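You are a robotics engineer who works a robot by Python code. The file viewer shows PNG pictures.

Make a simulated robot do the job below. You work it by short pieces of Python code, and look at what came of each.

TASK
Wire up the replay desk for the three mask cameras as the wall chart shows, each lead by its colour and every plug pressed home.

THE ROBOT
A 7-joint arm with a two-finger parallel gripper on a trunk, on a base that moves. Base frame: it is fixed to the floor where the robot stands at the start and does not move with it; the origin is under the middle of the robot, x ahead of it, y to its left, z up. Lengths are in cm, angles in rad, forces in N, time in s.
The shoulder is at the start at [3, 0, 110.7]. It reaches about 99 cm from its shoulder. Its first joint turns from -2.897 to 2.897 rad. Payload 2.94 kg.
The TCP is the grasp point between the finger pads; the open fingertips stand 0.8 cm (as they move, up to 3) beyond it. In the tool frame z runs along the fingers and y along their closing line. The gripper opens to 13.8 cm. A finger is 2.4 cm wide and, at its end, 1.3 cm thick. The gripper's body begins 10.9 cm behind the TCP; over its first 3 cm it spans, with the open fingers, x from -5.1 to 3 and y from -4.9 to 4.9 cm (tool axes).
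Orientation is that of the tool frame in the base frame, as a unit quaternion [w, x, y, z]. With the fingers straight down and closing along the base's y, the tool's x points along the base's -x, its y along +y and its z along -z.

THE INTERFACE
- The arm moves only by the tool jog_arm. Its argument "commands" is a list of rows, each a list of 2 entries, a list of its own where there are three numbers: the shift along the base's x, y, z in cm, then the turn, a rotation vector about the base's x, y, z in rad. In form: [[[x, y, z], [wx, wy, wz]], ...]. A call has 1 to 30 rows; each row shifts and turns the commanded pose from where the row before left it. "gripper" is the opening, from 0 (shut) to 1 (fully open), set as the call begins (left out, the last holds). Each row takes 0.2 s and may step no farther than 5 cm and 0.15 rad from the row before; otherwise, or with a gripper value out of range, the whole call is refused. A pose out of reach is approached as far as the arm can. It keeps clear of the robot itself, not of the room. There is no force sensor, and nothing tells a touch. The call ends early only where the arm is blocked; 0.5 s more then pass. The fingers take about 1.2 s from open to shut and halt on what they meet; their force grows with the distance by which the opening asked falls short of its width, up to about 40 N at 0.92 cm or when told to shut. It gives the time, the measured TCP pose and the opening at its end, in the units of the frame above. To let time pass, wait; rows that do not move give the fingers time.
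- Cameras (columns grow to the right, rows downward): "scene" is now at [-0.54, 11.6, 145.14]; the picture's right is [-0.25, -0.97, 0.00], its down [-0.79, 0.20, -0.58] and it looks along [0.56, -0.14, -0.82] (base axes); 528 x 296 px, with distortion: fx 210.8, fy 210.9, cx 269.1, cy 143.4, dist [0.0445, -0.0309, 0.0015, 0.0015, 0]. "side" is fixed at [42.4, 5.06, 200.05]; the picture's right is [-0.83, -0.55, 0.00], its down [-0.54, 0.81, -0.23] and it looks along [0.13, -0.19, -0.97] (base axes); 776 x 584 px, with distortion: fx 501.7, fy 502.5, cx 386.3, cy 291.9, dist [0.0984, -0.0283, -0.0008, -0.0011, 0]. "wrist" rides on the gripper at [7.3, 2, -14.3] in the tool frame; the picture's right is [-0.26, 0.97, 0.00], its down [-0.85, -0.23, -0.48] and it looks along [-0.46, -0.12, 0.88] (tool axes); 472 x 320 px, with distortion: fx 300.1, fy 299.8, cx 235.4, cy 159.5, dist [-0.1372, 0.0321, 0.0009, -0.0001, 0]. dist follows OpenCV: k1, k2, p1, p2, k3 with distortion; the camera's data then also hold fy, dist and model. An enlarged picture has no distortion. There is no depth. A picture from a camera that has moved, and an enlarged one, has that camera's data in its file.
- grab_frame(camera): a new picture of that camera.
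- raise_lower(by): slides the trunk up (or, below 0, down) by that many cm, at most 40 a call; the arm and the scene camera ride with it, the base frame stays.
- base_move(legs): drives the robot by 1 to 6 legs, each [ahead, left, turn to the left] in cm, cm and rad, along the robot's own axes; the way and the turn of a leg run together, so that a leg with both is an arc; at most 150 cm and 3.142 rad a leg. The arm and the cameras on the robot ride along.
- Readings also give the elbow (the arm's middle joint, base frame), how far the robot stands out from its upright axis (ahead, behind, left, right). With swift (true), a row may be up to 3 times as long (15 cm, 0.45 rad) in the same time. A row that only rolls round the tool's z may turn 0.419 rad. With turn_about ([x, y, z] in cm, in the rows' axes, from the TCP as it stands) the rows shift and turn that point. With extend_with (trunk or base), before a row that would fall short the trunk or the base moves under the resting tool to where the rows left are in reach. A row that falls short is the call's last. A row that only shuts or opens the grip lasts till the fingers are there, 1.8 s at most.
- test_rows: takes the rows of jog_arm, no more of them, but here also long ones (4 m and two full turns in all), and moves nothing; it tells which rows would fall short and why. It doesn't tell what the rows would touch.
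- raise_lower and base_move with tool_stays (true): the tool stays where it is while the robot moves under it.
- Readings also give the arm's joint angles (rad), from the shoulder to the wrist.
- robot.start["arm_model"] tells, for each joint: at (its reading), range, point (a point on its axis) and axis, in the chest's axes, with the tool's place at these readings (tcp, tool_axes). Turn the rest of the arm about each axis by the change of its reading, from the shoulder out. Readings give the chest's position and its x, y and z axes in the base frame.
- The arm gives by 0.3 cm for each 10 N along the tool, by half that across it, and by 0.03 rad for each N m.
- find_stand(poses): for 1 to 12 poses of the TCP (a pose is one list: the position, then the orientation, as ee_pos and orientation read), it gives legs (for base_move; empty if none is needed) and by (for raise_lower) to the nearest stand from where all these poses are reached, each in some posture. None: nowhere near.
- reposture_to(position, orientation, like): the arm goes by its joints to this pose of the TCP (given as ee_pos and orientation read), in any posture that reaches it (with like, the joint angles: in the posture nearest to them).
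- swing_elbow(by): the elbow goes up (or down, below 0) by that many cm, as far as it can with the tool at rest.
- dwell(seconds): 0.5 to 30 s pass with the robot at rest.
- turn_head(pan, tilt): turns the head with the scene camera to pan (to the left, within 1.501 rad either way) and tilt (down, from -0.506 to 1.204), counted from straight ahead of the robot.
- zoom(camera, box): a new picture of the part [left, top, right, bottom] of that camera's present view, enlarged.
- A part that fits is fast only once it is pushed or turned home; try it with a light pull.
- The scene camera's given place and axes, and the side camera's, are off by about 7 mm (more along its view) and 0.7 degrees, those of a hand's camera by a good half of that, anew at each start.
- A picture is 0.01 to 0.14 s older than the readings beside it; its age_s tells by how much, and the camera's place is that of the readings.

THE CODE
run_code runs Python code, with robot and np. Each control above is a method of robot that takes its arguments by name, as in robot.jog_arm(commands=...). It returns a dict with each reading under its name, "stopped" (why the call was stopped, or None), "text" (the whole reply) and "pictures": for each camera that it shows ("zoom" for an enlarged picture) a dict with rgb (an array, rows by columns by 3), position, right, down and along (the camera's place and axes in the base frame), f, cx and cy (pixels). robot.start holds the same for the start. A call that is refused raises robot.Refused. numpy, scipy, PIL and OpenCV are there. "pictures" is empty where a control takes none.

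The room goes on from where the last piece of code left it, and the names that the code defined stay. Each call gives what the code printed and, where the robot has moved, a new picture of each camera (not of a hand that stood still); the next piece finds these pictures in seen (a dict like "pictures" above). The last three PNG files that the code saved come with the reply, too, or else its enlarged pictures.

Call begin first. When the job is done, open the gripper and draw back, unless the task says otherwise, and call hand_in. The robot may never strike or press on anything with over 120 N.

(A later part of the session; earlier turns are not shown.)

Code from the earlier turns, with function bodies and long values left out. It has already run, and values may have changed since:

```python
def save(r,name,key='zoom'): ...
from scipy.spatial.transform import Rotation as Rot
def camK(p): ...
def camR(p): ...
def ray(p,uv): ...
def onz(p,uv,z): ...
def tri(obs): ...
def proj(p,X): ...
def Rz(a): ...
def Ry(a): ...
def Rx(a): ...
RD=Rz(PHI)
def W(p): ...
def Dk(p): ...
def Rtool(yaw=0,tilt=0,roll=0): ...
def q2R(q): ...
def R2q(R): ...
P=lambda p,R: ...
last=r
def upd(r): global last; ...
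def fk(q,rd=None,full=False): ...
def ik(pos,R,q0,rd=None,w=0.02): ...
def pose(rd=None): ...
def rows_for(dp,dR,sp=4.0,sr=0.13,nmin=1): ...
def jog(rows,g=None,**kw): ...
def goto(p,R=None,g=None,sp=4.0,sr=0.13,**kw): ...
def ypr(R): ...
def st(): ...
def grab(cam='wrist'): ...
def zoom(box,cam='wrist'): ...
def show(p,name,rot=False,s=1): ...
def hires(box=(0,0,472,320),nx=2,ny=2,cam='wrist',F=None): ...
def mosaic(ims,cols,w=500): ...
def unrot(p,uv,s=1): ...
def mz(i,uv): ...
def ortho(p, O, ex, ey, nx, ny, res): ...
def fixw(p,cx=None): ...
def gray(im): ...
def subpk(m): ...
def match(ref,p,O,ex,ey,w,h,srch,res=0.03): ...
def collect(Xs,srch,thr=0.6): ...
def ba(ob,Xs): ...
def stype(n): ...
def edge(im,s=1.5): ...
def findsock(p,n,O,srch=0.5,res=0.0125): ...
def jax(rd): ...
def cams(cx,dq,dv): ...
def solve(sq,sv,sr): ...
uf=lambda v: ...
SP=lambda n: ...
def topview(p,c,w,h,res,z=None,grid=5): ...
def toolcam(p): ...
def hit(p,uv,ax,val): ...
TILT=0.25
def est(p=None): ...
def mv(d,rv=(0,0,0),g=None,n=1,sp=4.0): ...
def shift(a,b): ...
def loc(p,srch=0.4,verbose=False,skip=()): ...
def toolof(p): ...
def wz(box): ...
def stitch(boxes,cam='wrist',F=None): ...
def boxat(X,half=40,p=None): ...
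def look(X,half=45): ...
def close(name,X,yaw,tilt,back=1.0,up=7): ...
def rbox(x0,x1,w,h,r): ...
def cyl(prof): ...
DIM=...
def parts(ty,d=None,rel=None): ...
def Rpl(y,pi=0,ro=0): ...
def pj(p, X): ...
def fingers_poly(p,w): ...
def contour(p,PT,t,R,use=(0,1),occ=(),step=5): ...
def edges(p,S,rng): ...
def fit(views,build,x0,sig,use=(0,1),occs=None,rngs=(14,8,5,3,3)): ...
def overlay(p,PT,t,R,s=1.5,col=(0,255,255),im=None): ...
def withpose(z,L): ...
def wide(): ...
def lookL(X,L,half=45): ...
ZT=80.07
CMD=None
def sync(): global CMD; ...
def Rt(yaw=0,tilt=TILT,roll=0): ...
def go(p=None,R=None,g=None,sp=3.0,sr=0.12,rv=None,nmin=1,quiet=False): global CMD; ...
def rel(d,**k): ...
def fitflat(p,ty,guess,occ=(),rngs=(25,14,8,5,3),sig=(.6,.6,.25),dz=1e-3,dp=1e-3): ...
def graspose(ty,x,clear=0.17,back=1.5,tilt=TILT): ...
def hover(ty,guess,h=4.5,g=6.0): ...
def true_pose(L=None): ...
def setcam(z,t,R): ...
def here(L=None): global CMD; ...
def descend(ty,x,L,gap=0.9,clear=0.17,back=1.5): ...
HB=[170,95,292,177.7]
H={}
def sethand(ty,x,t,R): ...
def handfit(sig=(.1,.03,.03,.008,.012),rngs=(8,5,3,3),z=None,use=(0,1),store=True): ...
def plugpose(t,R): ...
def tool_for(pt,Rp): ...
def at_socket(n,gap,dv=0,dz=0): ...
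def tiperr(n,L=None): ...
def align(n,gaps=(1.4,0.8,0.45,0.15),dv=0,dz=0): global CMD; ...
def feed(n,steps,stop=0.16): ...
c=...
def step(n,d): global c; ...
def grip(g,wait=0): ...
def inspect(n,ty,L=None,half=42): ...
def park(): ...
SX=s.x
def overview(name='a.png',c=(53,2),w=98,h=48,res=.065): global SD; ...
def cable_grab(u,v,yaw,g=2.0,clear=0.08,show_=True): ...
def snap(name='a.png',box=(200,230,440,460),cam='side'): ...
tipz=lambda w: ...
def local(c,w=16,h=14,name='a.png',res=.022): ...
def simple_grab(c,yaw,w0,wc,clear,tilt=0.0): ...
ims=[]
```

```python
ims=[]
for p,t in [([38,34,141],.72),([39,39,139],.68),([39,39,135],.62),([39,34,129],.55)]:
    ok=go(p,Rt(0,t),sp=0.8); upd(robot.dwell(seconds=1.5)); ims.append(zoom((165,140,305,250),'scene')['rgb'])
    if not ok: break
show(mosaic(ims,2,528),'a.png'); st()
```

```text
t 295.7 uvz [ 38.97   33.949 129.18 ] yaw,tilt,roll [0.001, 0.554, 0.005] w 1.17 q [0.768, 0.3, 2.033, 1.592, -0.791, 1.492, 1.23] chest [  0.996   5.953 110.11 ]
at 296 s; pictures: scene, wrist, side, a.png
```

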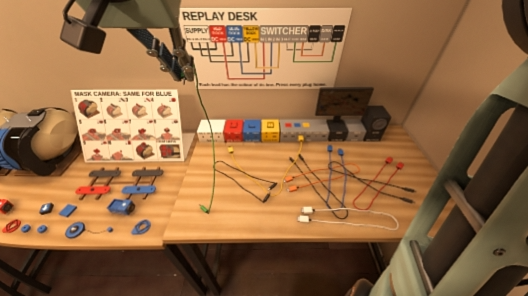

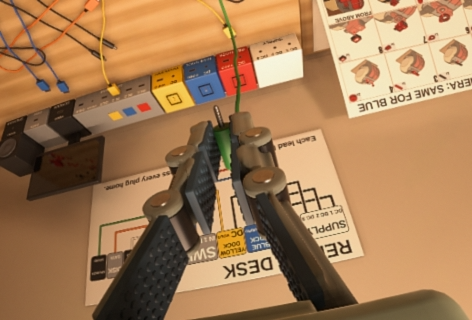

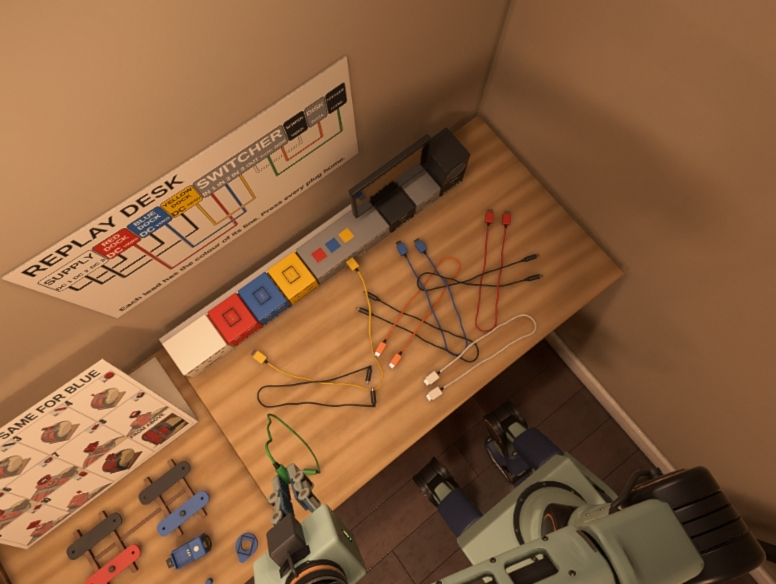

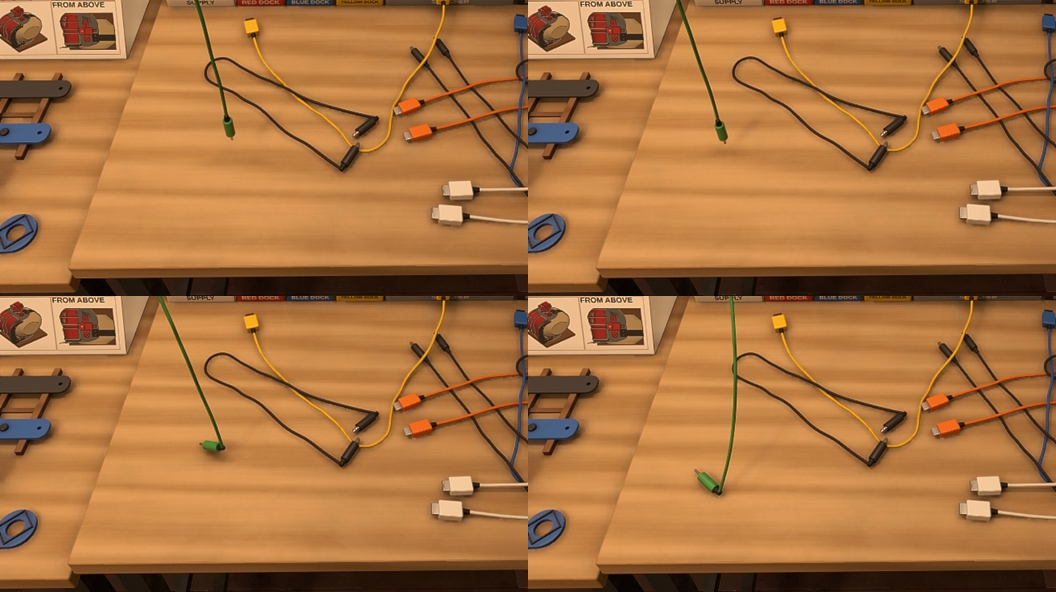

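```python
ims=[]
for p,t,y in [([42,22,125],.4,0),([42,10,116],.25,0),([41,6,107],.1,0),([41,14,98],0,-.5)]:
    ok=go(p,Rt(y,t),sp=1.0,sr=.05); upd(robot.dwell(seconds=.5)); ims.append(zoom((165,140,335,260),'scene')['rgb'])
    if not ok: break
show(mosaic(ims,2,528),'a.png'); st()
```

```text
t 310.8 uvz [40.864 14.078 97.89 ] yaw,tilt,roll [-0.501, 0.003, 0.003] w 1.17 q [0.955, 0.887, 1.642, 2.126, -0.944, 1.278, 1.593] chest [  0.92    6.022 110.25 ]
at 311 s; pictures: scene, wrist, side, a.png
```

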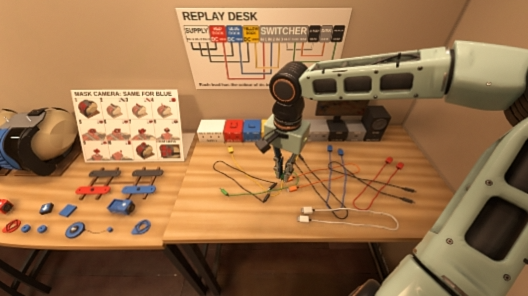

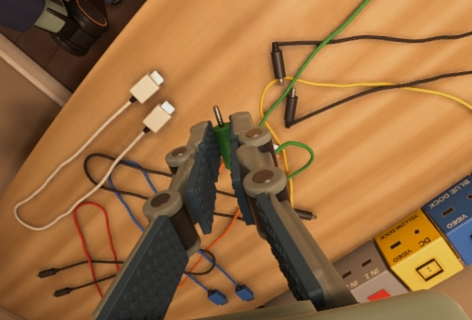

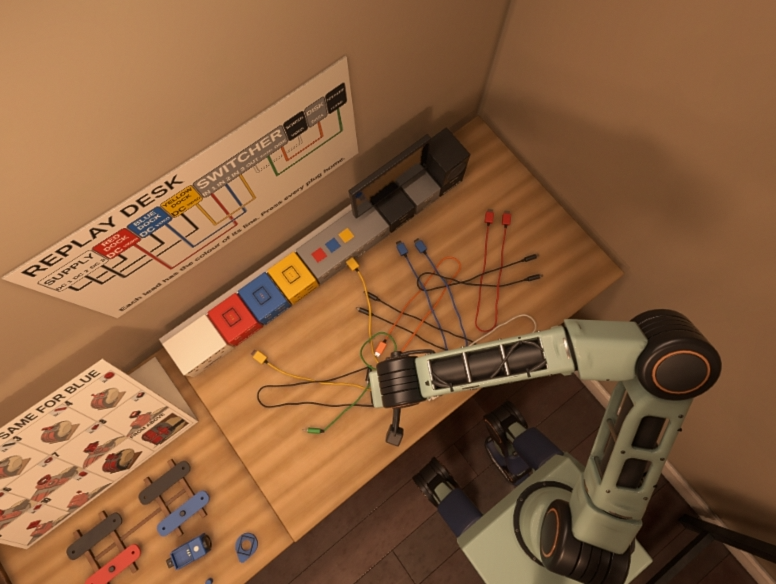

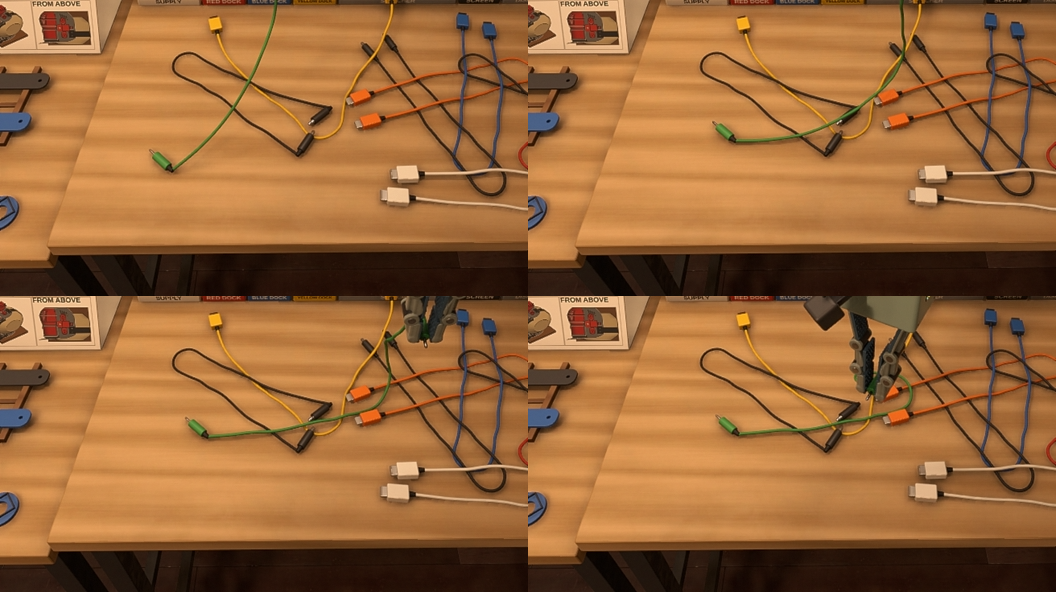

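```python
ims=[]
for p,t,y in [([35,16,95],0,-.8),([34,26,90],0,-1.2),([35,38,86],0,-1.5)]:
    ok=go(p,Rt(y,t),sp=1.0,sr=.05); upd(robot.dwell(seconds=.5)); ims.append(zoom((165,140,335,260),'scene')['rgb'])
    if not ok: break
show(mosaic(ims,2,528),'a.png'); st()
```

```text
t 320.1 uvz [34.996 38.179 85.82 ] yaw,tilt,roll [-1.499, 0.006, 0.005] w 1.17 q [-0.161, 0.723, 0.836, 1.97, -0.763, 0.801, 2.929] chest [  0.98    5.968 110.31 ]
at 320 s; pictures: scene, wrist, side, a.png
```

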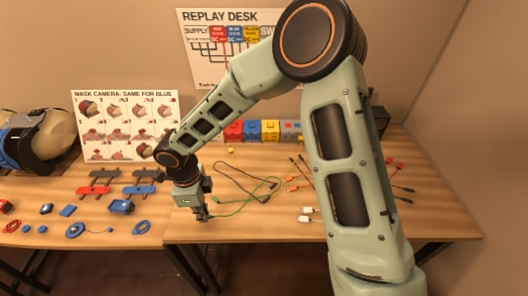

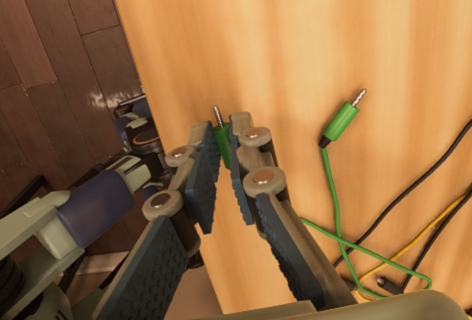

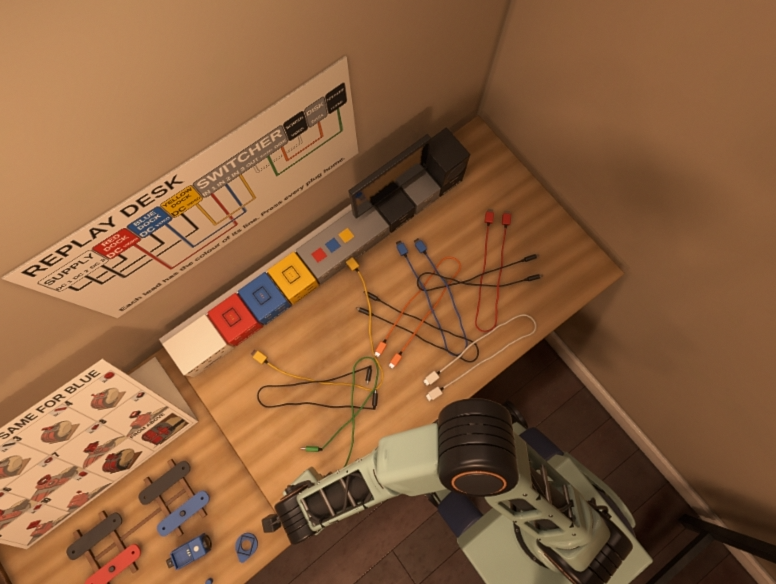

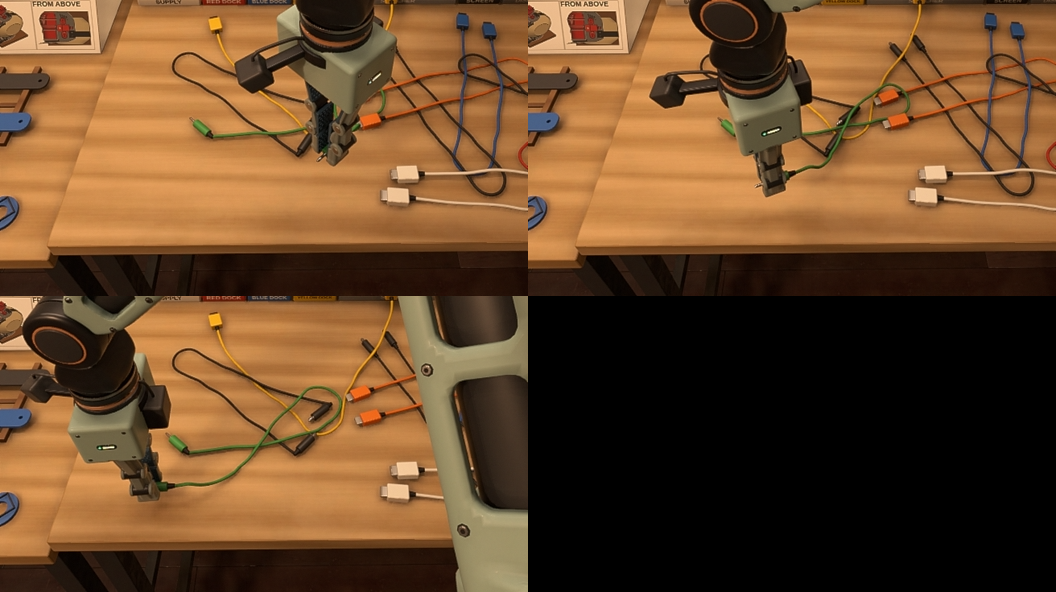

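```python
ims=[]
for p,t,y in [([37,30,100],0,-.6),([38,22,122],.1,.3),([37,12,120],.1,1.0),([36,7,108],0,1.2),([36,9,100],0,.9),([36,16,93],0,.2)]:
    ok=go(p,Rt(y,t),sp=1.3,sr=.07); upd(robot.dwell(seconds=.5)); ims.append(zoom((165,140,335,260),'scene')['rgb'])
    if not ok: break
show(mosaic(ims[2:],2,528),'a.png'); st()
```

```text
t 340.2 uvz [36.102 16.174 93.05 ] yaw,tilt,roll [0.198, 0.004, 0.002] w 1.17 q [0.906, 0.724, 1.508, 2.306, -0.901, 1.005, 0.965] chest [  0.911   5.987 110.32 ]
at 340 s; pictures: scene, wrist, side, a.png
```

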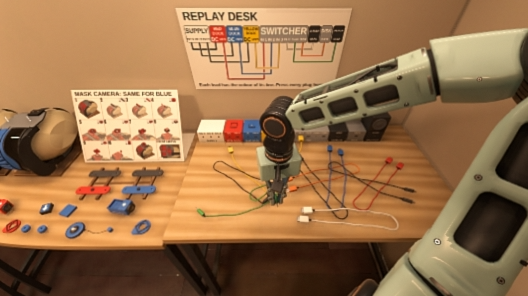

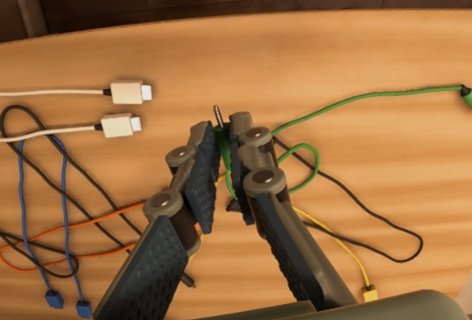

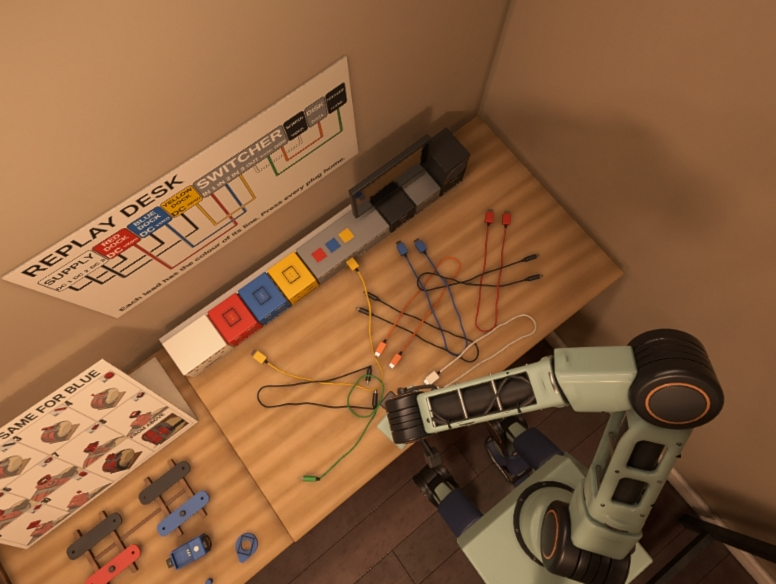

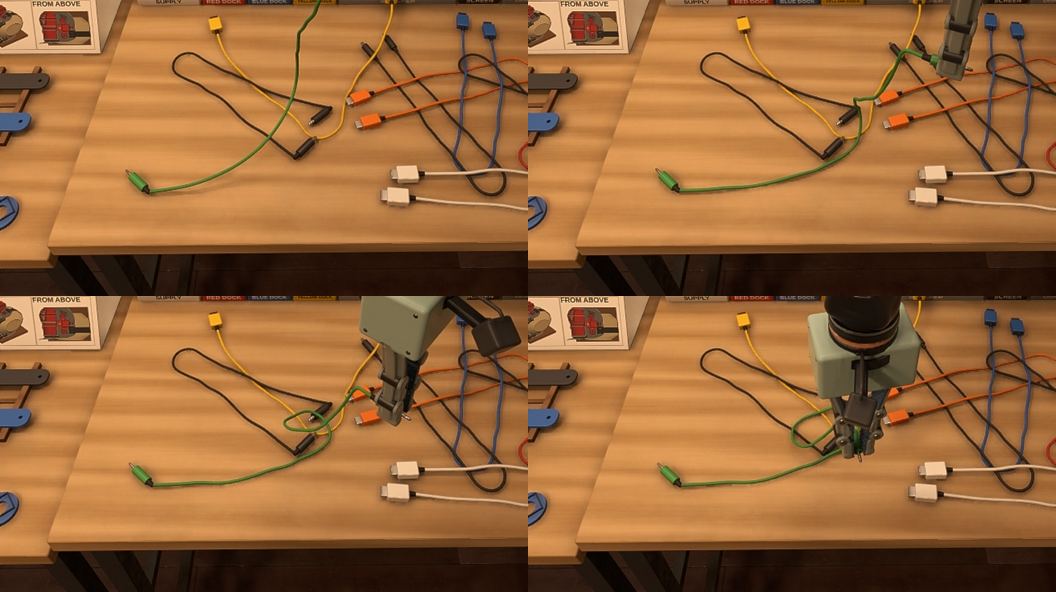

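```python
for p,t,y in [([37,5,94],0,1.0),([37,-12,91],0,1.5),([37,-27,87],0,1.57),([37,-27.5,83.25],0,1.57)]:
    ok=go(p,Rt(y,t),sp=1.3,sr=.09); upd(robot.dwell(seconds=.5)); here(); print(Dk(last['elbow']))
    if not ok: break
st(); grip(2.4,.5); rel([0,0,8],sp=2)
def neutral(p=(45,5,102),tilt=0.1):
    q,e=ik(W(p),Rtool(0,tilt),np.array([0,0.3,0,1.9,0,0.6,0]))
    upd(robot.reposture_to(position=list(map(float,W(p))),orientation=R2q(Rtool(0,tilt)),like=list(map(float,q)))); sync()
go([45,0,108],Rt(0,.1),sp=4); neutral((45,3,108)); st(); park(); overview()
```

```text
[ 15.725 -21.412 130.38 ]
[  5.759 -27.62  123.45 ]
[  2.107 -29.214 119.35 ]
[  2.935 -29.852 117.14 ]
t 351.9 uvz [ 37.081 -27.408  83.15 ] yaw,tilt,roll [1.576, 0.004, -0.001] w 1.17 q [1.696, 1.374, 1.41, 1.895, -1.426, 1.356, -1.414] chest [  0.968   5.816 110.63 ]
t 361.6 uvz [ 44.962   2.987 108.01 ] yaw,tilt,roll [0.0, 0.097, 0.002] w 2.37 q [0.11, 0.051, 0.047, 1.95, 0.009, 1.045, -0.077] chest [  0.927   5.908 110.64 ]
at 364 s; pictures: scene, wrist, side, a.png
```

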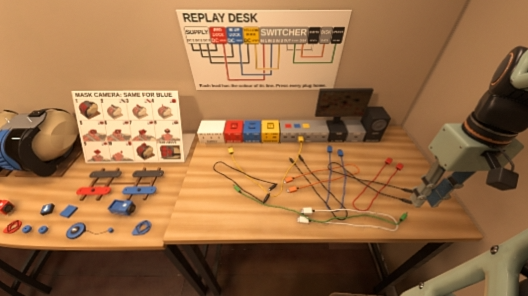

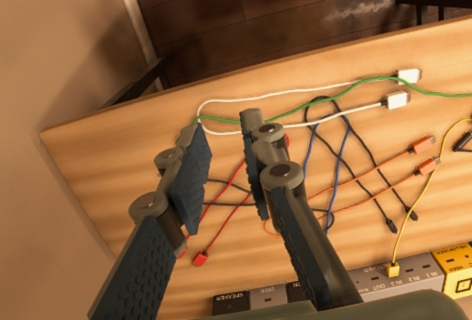

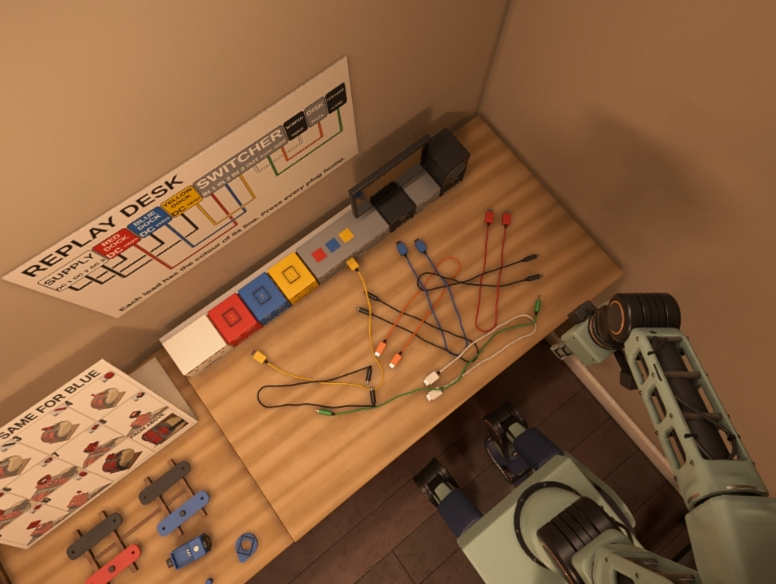

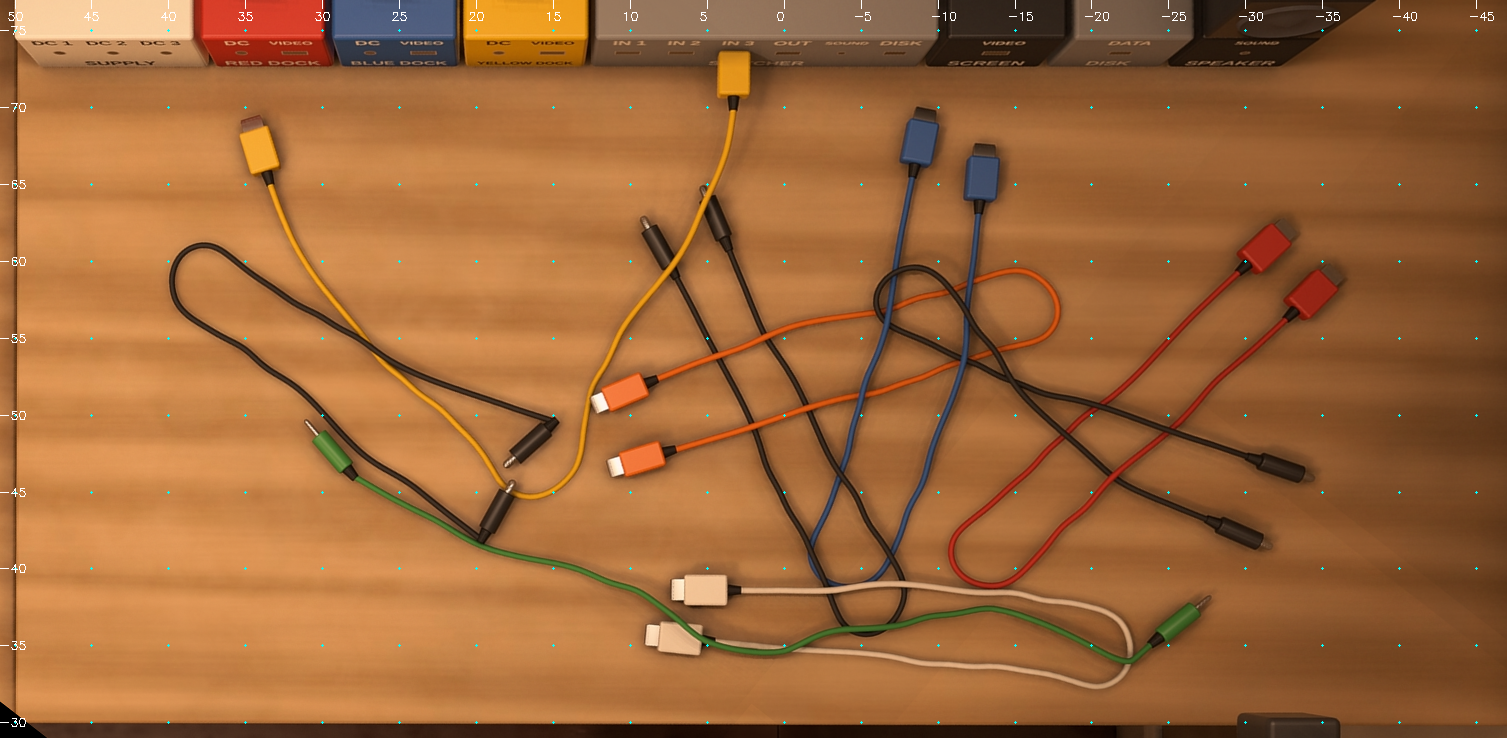

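```python
def shift_base(dv,du=0):
    r=upd(robot.base_move(legs=[[du,dv,0.0]])); print(r['stopped'],'base',Dk(list(r['robot x, y, heading'][:2])+[0])[:2],r['robot x, y, heading'][2]); sync()
shift_base(10)
def graspose(ty,x,clear=0.1,back=1.5,tilt=TILT,gap=0.9):
    R=Rt(x[2],tilt); c=np.array([x[0],x[1],ZT+clear+1.2*np.sin(tilt)])-back*np.array([np.cos(x[2]),np.sin(x[2]),0])
    return c-R@np.array([0,-.09,tipz(DIM[ty]['W']+gap)]),R
def cyaw(): return ypr(RD@CMD[1])[0]
YAW=[0.0]
def travel(p,yaw,tilt=TILT,z=None,g=None,sp=3.5,y0=None):
    """move with the yaw unwrapped (never through +-pi)"""
    y0=YAW[0] if y0 is None else y0; t0=ypr(RD@CMD[1])[1]; p0=CMD[0].copy(); p=np.array(p,float)
    n=int(np.ceil(abs(yaw-y0)/1.2)) or 1
    for k in range(1,n+1):
        a=k/n
        if not go(p0+(p-p0)*a,Rt(y0+(yaw-y0)*a,t0+(tilt-t0)*a),g=g,sp=sp): YAW[0]=y0+(yaw-y0)*a; return False
    YAW[0]=yaw; return True
def hover(ty,guess,h=4.5,g=6.0,rngs=(25,14,8,5,3)):
    p,R=graspose(ty,guess)
    if CMD[0][2]<92: rel([0,0,93-CMD[0][2]])
    if not travel([p[0],p[1],96],guess[2],g=g): return None
    go(p+[0,0,h],R); upd(robot.dwell(seconds=.6))
    L=wide(); t,Rr=here(L); c=np.array([guess[0],guess[1],ZT+.6])-1.4*np.array([np.cos(guess[2]),np.sin(guess[2]),0])
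    z=setcam(zoom(boxat(c,58,setcam(grab(),t,Rr))),t,Rr); x,e,n,im=fitflat(z,ty,guess,[o for s,o in fingers_poly(z,last['width'])],rngs=rngs)
    xf,ef,_,_=fitflat(z,ty,x,[o for s,o in fingers_poly(z,last['width'])],rngs=(5,3,3),dz=.3,dp=.2)
    print('hover fit',x[:3],round(e,2),n,'free',xf,round(ef,2),'loc',L['n']); return x,im,L
x,im,L=hover('dc',[47.3,17.3,2.36]); show(im,'a.png'); st()
```

```text
None base [ 1.338 16.244] -0.337
hover fit [47.292 17.701  2.3  ] 0.25 82 free [47.242 17.759  2.307 -0.019  0.057] 0.19 loc 0
t 372.8 uvz [48.9   15.444 87.85 ] yaw,tilt,roll [2.357, 0.251, 0.002] w 5.96 q [-0.063, 0.637, -0.208, 1.777, 0.332, 0.969, -2.707] chest [  1.222  16.12  110.61 ]
at 373 s; pictures: scene, wrist, side, a.png
```

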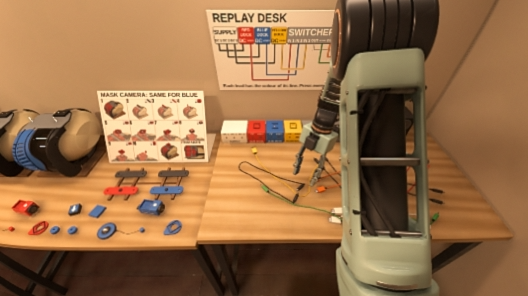

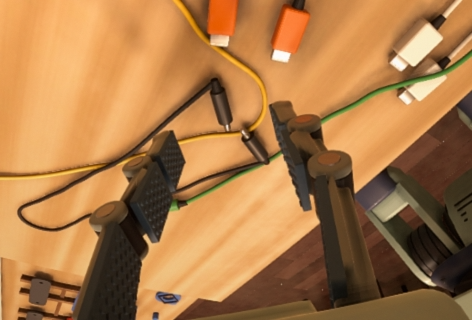

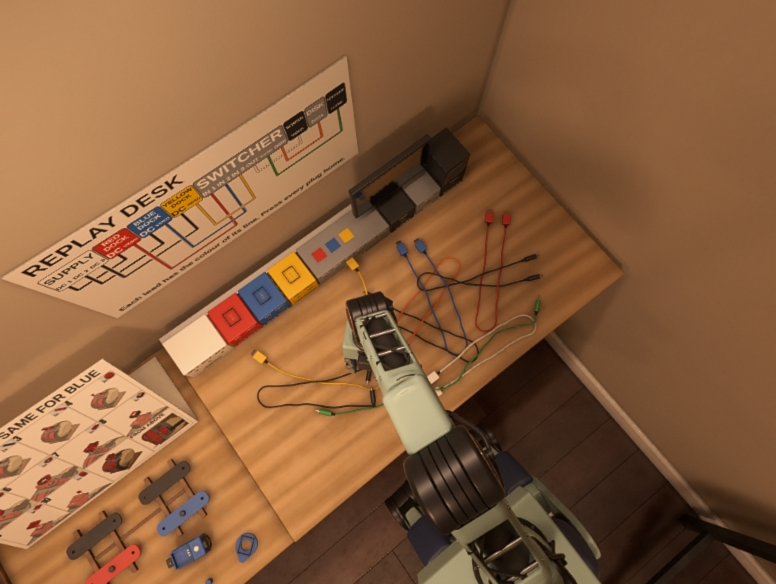

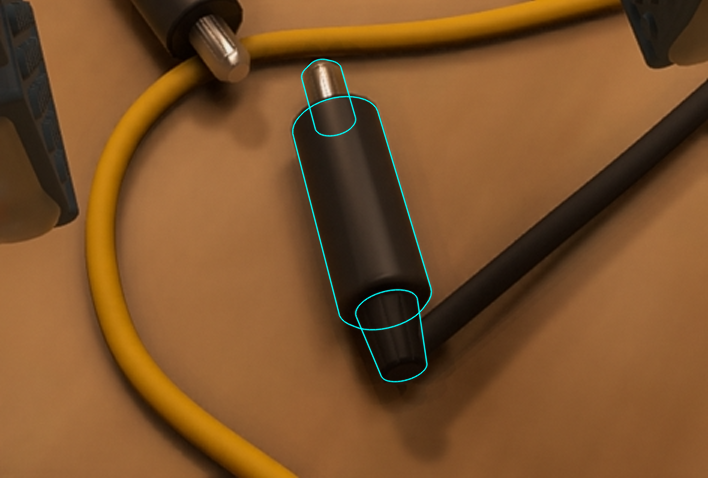

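```python
def occL(z): return [o for s,o in fingers_poly(z,last['width']) if s>0]
def goq(p,R,**k):
    """like go, but leaves turns under the arm's step alone"""
    a=Rot.from_matrix(R@CMD[1].T).as_rotvec(); a[np.abs(a)<0.0065]=0
    return go(p,Rot.from_rotvec(a).as_matrix()@CMD[1],**k)
def meas(useloc=True):
    upd(robot.dwell(seconds=.5))
    facing=abs(cyaw())<1.3 and CMD[0][0]>52
    L=wide() if facing else None
    t,R=here(L); return t,R,(L['n'] if L else 0)
def grasp(ty,x,gap=0.9,clear=0.1,back=1.5,fwd=0.0,name='a.png'):
    p,R=graspose(ty,x,clear,back,gap=gap); ax=np.array([np.cos(x[2]),np.sin(x[2]),0])
    go(p+[0,0,1.5]+fwd*ax,R,g=DIM[ty]['W']+gap); t,Rr,n=meas(); z=setcam(zoom(HB),t,Rr)
    x2,e,k,im=fitflat(z,ty,x,occL(z),rngs=(12,6,4,3),sig=(.2,.2,.05)); print('low fit',x2[:3],round(e,2),k,'loc',n,'err',t-p-[0,0,1.5]-fwd*ax)
    p,R=graspose(ty,x2,clear,back,gap=gap)
    if fwd: goq(p+fwd*ax,R,sp=.8)
    goq(p,R,sp=0.8); t,Rr,n=meas()
    if t[2]-p[2]>0.14: goq(p,R); t,Rr,n=meas()
    z=setcam(zoom(HB),t,Rr)
    x3,e,k,im0=fitflat(z,ty,x2,occL(z),rngs=(12,6,4,3,3),sig=(.2,.2,.05),dz=.015 if n>=6 else .04,dp=.005); print('grasp fit',x3,round(e,2),k,'err',t-p,'loc',n)
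    w=grip(0,.5)
    H.clear(); pt=np.array([x3[0],x3[1],ZT+DIM[ty]['H']/2+x3[3]]); Rp=Rpl(x3[2],x3[4]); th,Rh=Rr.T@(pt-t),Rr.T@Rp
    ang=np.arctan2(Rh[2,0],-Rh[0,0]); th[1]=-0.08
    Rh=np.array([[-np.cos(ang),0,np.sin(ang)],[0,1,0],[-np.sin(ang),0,-np.cos(ang)]]).T
    H.update(ty=ty,t=th,R=Rh,t0=th.copy(),R0=Rh.copy()); print('width',w,'in hand',th,'angle %.3f'%ang)
    im1,H['z0']=handfit(store=False)
    rel([0,0,4],sp=1.3); im2,z2=handfit(store=False)
    show(mosaic([im0,im1,im2],3,520),name)
grasp('dc',x,fwd=0.6)
```

```text
low fit [47.243 17.623  2.297] 0.29 50 loc 0 err [ 0.046  0.158 -0.134]
grasp fit [47.222 17.277  2.308 -0.033 -0.   ] 0.25 74 err [-0.114 -0.129 -0.007] loc 0
width 1.23 in hand [-1.281 -0.08   3.053] angle 0.248
handfit [-0.054 -0.029  0.002  0.001  0.001] 0.3 59
handfit [-0.064 -0.037  0.006 -0.005  0.009] 0.24 59
at 379 s; pictures: scene, wrist, side, a.png
```

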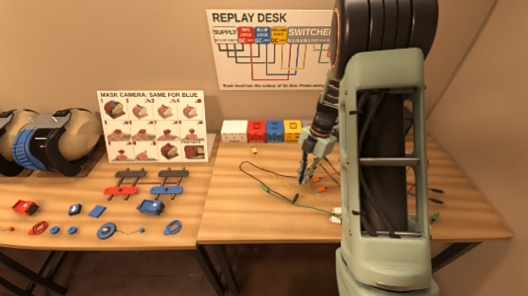

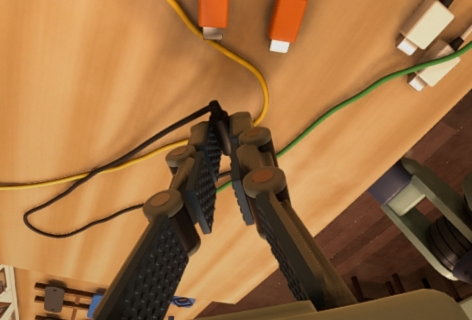

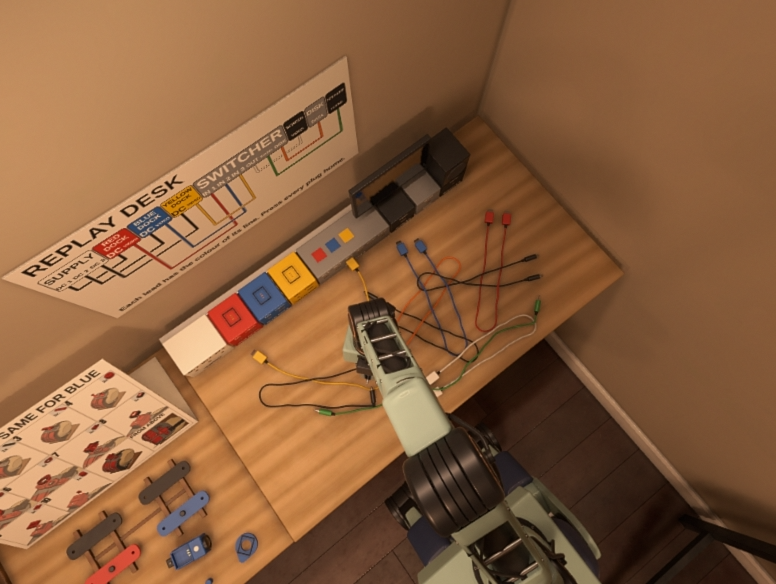

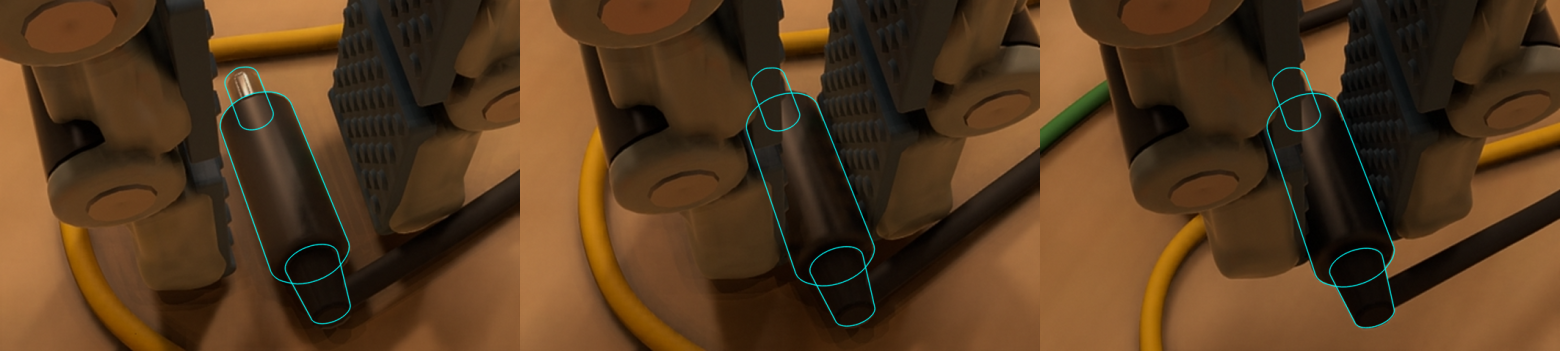

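```python
def carry(n,z=90.5,via=None,sp=1.8):
    p_,R_=at_socket(n,2.5)
    if CMD[0][2]<z: rel([0,0,z-CMD[0][2]],sp=1.5)
    for q,y in (via or []):
        if not travel(q,y,sp=sp): return False
    ok=travel([p_[0],p_[1],z],0.0,sp=sp) and go(p_,R_,sp=1.5); upd(robot.dwell(seconds=.5)); return ok
def align(n,dv=0.0,dz=0.03,gap=0.22,tol=0.055,gaps=(1.3,0.7)):
    global CMD
    seq=list(gaps)+[gap]*6
    for k,g in enumerate(seq):
        e,a,L,(t,R)=tiperr(n); CMD=[t,R]; print(' tip',e,'ang',a,'n',L['n'])
        if L['n']<6: print('no lock'); return None
        if k>len(gaps) and abs(e[1]-dv)<tol and abs(e[2]-dz)<tol and e[0]>-gap-.15: return e
        p_,R_=at_socket(n,g,dv,dz); d=p_-t
        if k>len(gaps): d[0]=0 if e[0]>-gap-.15 else d[0]; d[np.abs(d)<tol*.8]=0
        goq(t+d,R_); upd(robot.dwell(seconds=.5))
    e,a,L,(t,R)=tiperr(n); CMD=[t,R]; print(' tip',e); return e
def press(n,e,maxlag=0.7):
    global c
    T=DIM[H['ty']]['T']; c=e[0]; prev=e[0]; d=min(0.6,0.2-e[0]); stall=0
    while True:
        e=step(n,[d,0,0]); lag=c-e[0]
        if last['stopped']: break
        if e[0]<0.12 and lag>0.27: print('BLOCKED at the mouth'); break
        if e[0]>T-0.12 and e[0]-prev<0.03 and lag>0.4: print('home?'); break
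        if lag>maxlag: print('lag limit'); break
        prev=e[0]; d=0.2 if (e[0]<0.15 or e[0]>T-.15) else 0.3
    e=step(n,[-(c-e[0]),0,0]); return e
def step(n,d):
    global c,CMD
    jog(rows_for(W(d),[0,0,0])); c+=d[0]; e,a,L,TP=tiperr(n); CMD=[TP[0],TP[1]]
    print(' cmd %.2f'%c,'tip',e,'lag %.2f'%(c-e[0]),'ang',a,last['stopped'] or ''); return e
carry('DC1'); im,_=handfit(); e=align('DC1'); im2,_=handfit(store=False); show(mosaic([im,im2],2,600),'a.png'); st()
```

```text
handfit [-0.069 -0.023  0.001  0.002  0.007] 0.37 60
 tip [-2.334  0.354 -0.091] ang [-0.005 -0.008  0.001] n 28
 tip [-1.349  0.037 -0.006] ang [-0.005  0.001  0.001] n 26
 tip [-0.71  -0.08   0.002] ang [-0.005  0.001  0.001] n 26
 tip [-0.192 -0.057  0.064] ang [-0.005  0.001  0.001] n 24
 tip [-0.189 -0.06   0.063] ang [-0.005  0.001  0.001] n 23
 tip [-0.201  0.049  0.065] ang [-0.005  0.001  0.001] n 26
handfit [-0.069 -0.028  0.002 -0.001  0.009] 0.39 59
t 392.0 uvz [69.736 46.798 86.19 ] yaw,tilt,roll [-0.002, 0.238, -0.001] w 1.23 q [-0.789, 1.203, -0.75, 0.906, 0.681, 1.014, 0.204] chest [  1.064  16.12  110.7  ]
at 392 s; pictures: scene, wrist, side, a.png
```

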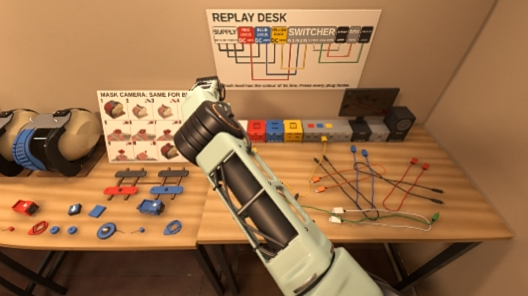

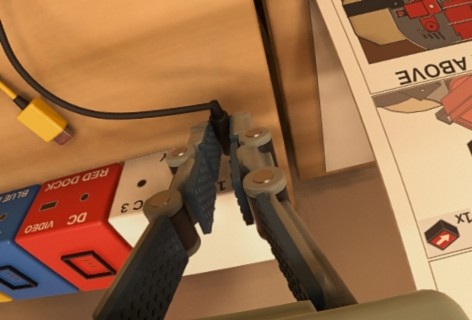

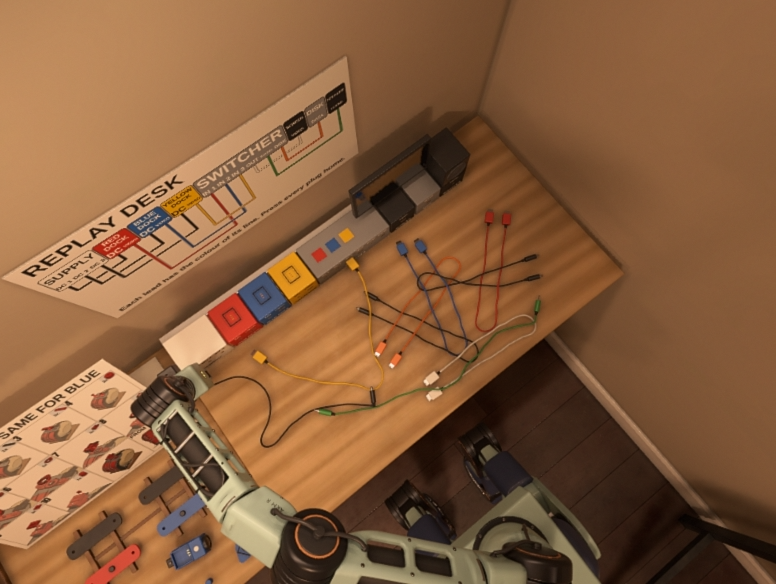

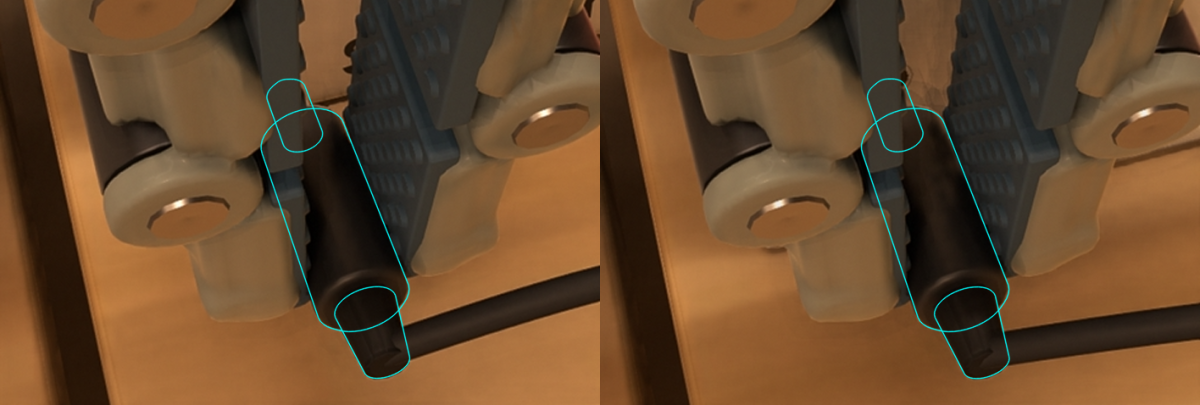

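```python
e=press('DC1',e); im,_=handfit(store=False); show(im,'a.png')
```

```text
cmd 0.20 tip [0.083 0.035 0.089] lag 0.12 ang [-0.005  0.002  0.001] 
 cmd 0.40 tip [0.217 0.041 0.095] lag 0.18 ang [-0.006  0.006  0.001] 
 cmd 0.70 tip [0.378 0.044 0.098] lag 0.32 ang [-0.008  0.011 -0.002] 
 cmd 1.00 tip [0.486 0.043 0.097] lag 0.51 ang [-0.008  0.013 -0.002] 
 cmd 1.30 tip [0.779 0.037 0.083] lag 0.52 ang [-0.008  0.014 -0.001] 
 cmd 1.60 tip [0.891 0.033 0.072] lag 0.71 ang [-0.01   0.017 -0.001] 
lag limit
 cmd 0.89 tip [0.902 0.025 0.069] lag -0.01 ang [-0.006 -0.001 -0.001] 
handfit [-0.045 -0.037  0.011 -0.011  0.01 ] 0.35 58
at 396 s; pictures: scene, wrist, side, a.png
```

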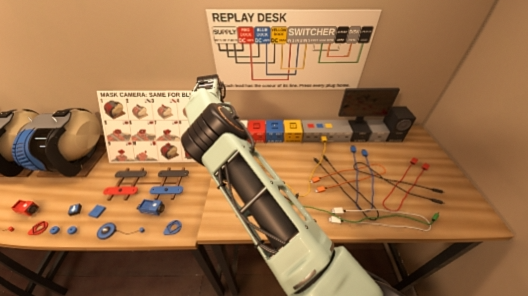

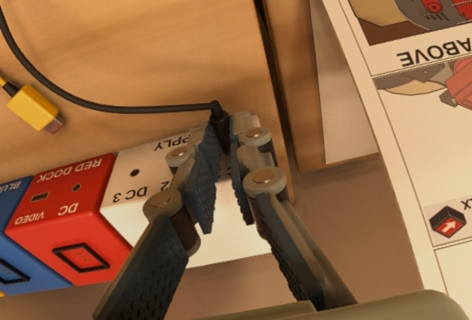

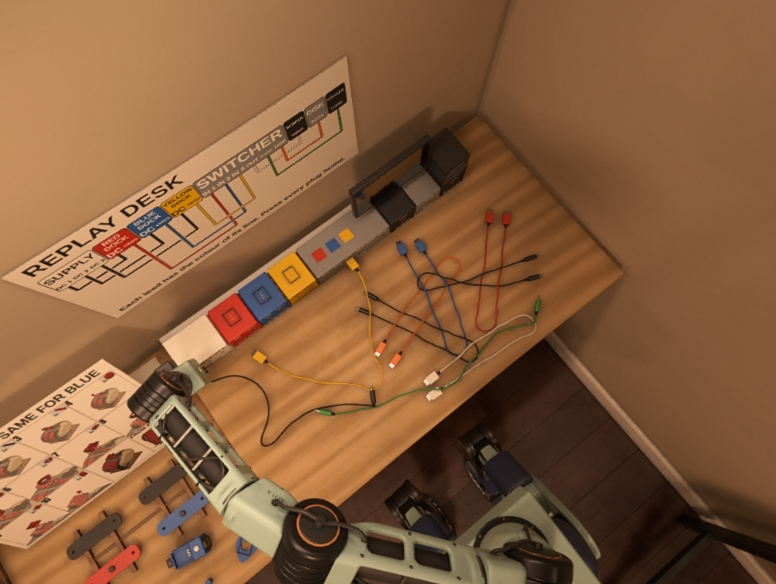

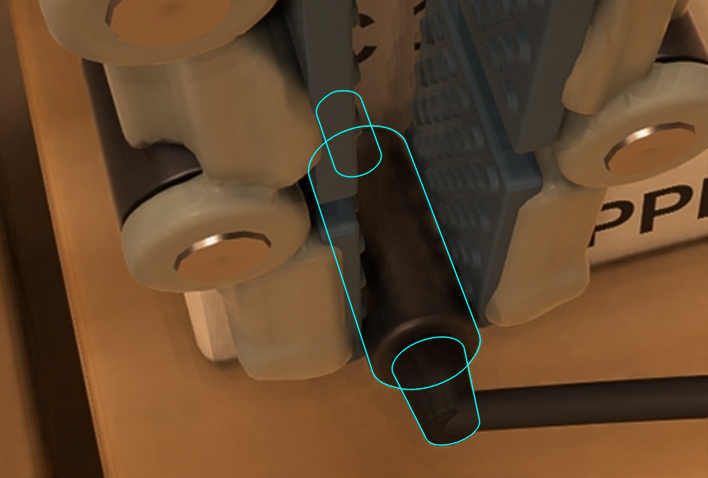

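```python
def repress(n,back=0.4,lag=0.7):
    global c
    ty=H['ty']; e0,a,L,(t0,R0)=tiperr(n); pt,Rp=plugpose(t0,R0)
    grip(DIM[ty]['W']+0.5,.5); jog(rows_for(W([-back,0,0]),[0,0,0])); grip(0,.5)
    t,R=true_pose(wide()); H['t']=R.T@(pt-t); H['R']=R.T@Rp; H['t0'],H['R0']=H['t'].copy(),H['R'].copy()
    c=e0[0]; step(n,[.4,0,0]); e=step(n,[lag-.4,0,0]); return step(n,[-(c-e[0]),0,0])
def release(open_=0.5,side=0.0):
    w=grip(DIM[H['ty']]['W']+open_,.5); here(wide()); Rr=CMD[1]
    rel(-Rr[:,2]*2.0+[0,side,0],sp=0.7); rel(-Rr[:,2]*3.0,sp=1.5)
def check(n,ty,dv=-0.5):
    go(SP(n)+[-5.8,dv,9.3],Rt(0,0.1),g=7); upd(robot.dwell(seconds=.6)); YAW[0]=0
    return inspect(n,ty)
e=repress('DC1'); release(); im,z=check('DC1','dc',-1.5); show(mosaic([im,z['rgb'][::-1,::-1]],2,600),'a.png')
```

```text
cmd 1.30 tip [0.902 0.019 0.063] lag 0.40 ang [-0.009  0.012 -0.002] 
 cmd 1.60 tip [0.908 0.005 0.055] lag 0.69 ang [-0.008  0.015 -0.002] 
 cmd 0.91 tip [ 0.905 -0.001  0.066] lag 0.00 ang [-0.006  0.004 -0.001] 
DC1 body front vs face [ 0.006  0.019  0.001 -0.02   0.006] 0.27 102
at 406 s; pictures: scene, wrist, side, a.png
```

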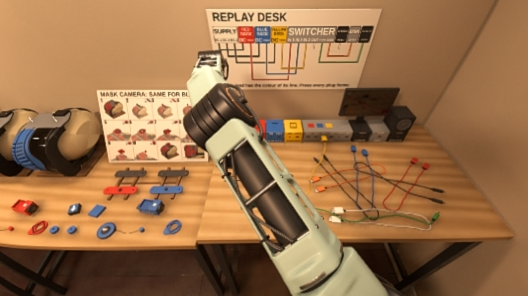

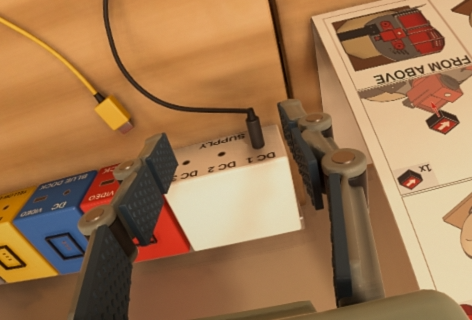

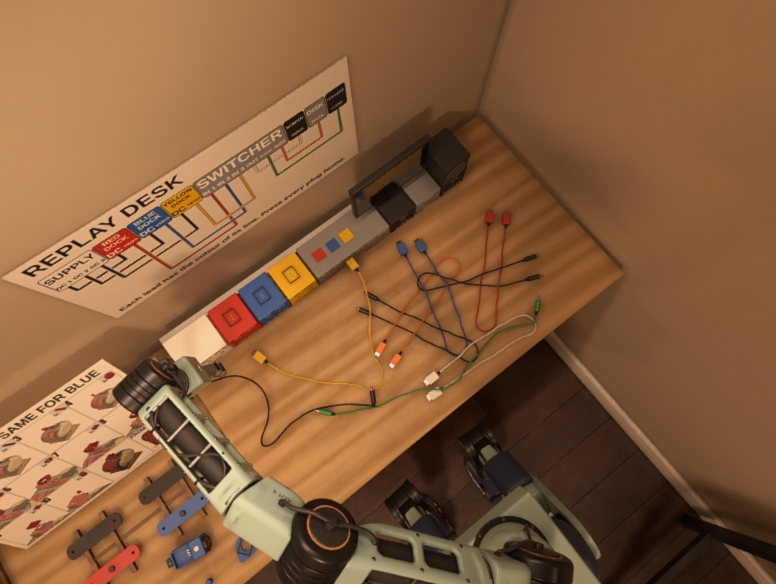

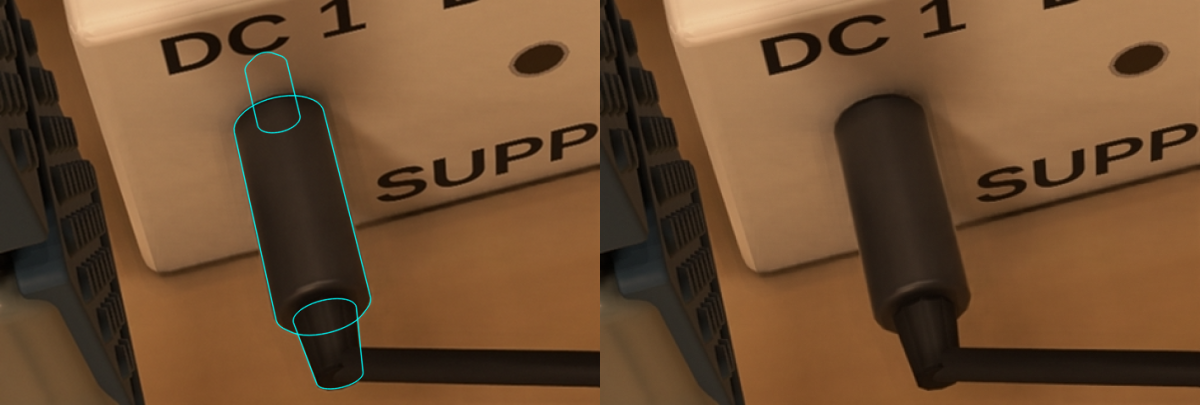

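```python
x,im,L=hover('hdmi',[68.8,34.5,0.3]); show(im,'b.png')
grasp('hdmi',x,back=1.6); st()
```

```text
hover fit [68.524 34.592  0.292] 0.13 98 free [68.513 34.582  0.286 -0.067 -0.05 ] 0.15 loc 38
low fit [68.515 34.593  0.293] 0.21 71 loc 43 err [ 0.097 -0.103  0.181]
grasp fit [68.512 34.597  0.294 -0.002 -0.001] 0.15 82 err [ 0.125 -0.105  0.102] loc 41
width 1.99 in hand [-1.475 -0.08   3.28 ] angle 0.252
handfit [ 0.014  0.009 -0.02   0.002 -0.002] 0.38 71
handfit [ 0.018  0.019 -0.018  0.006  0.002] 0.3 70
t 414.1 uvz [66.151 33.89  87.44 ] yaw,tilt,roll [0.298, 0.251, 0.005] w 1.99 q [-0.682, 0.911, -0.637, 1.436, 0.744, 0.768, -0.501] chest [  0.993  16.265 110.59 ]
at 414 s; pictures: scene, wrist, side, b.png, a.png
```

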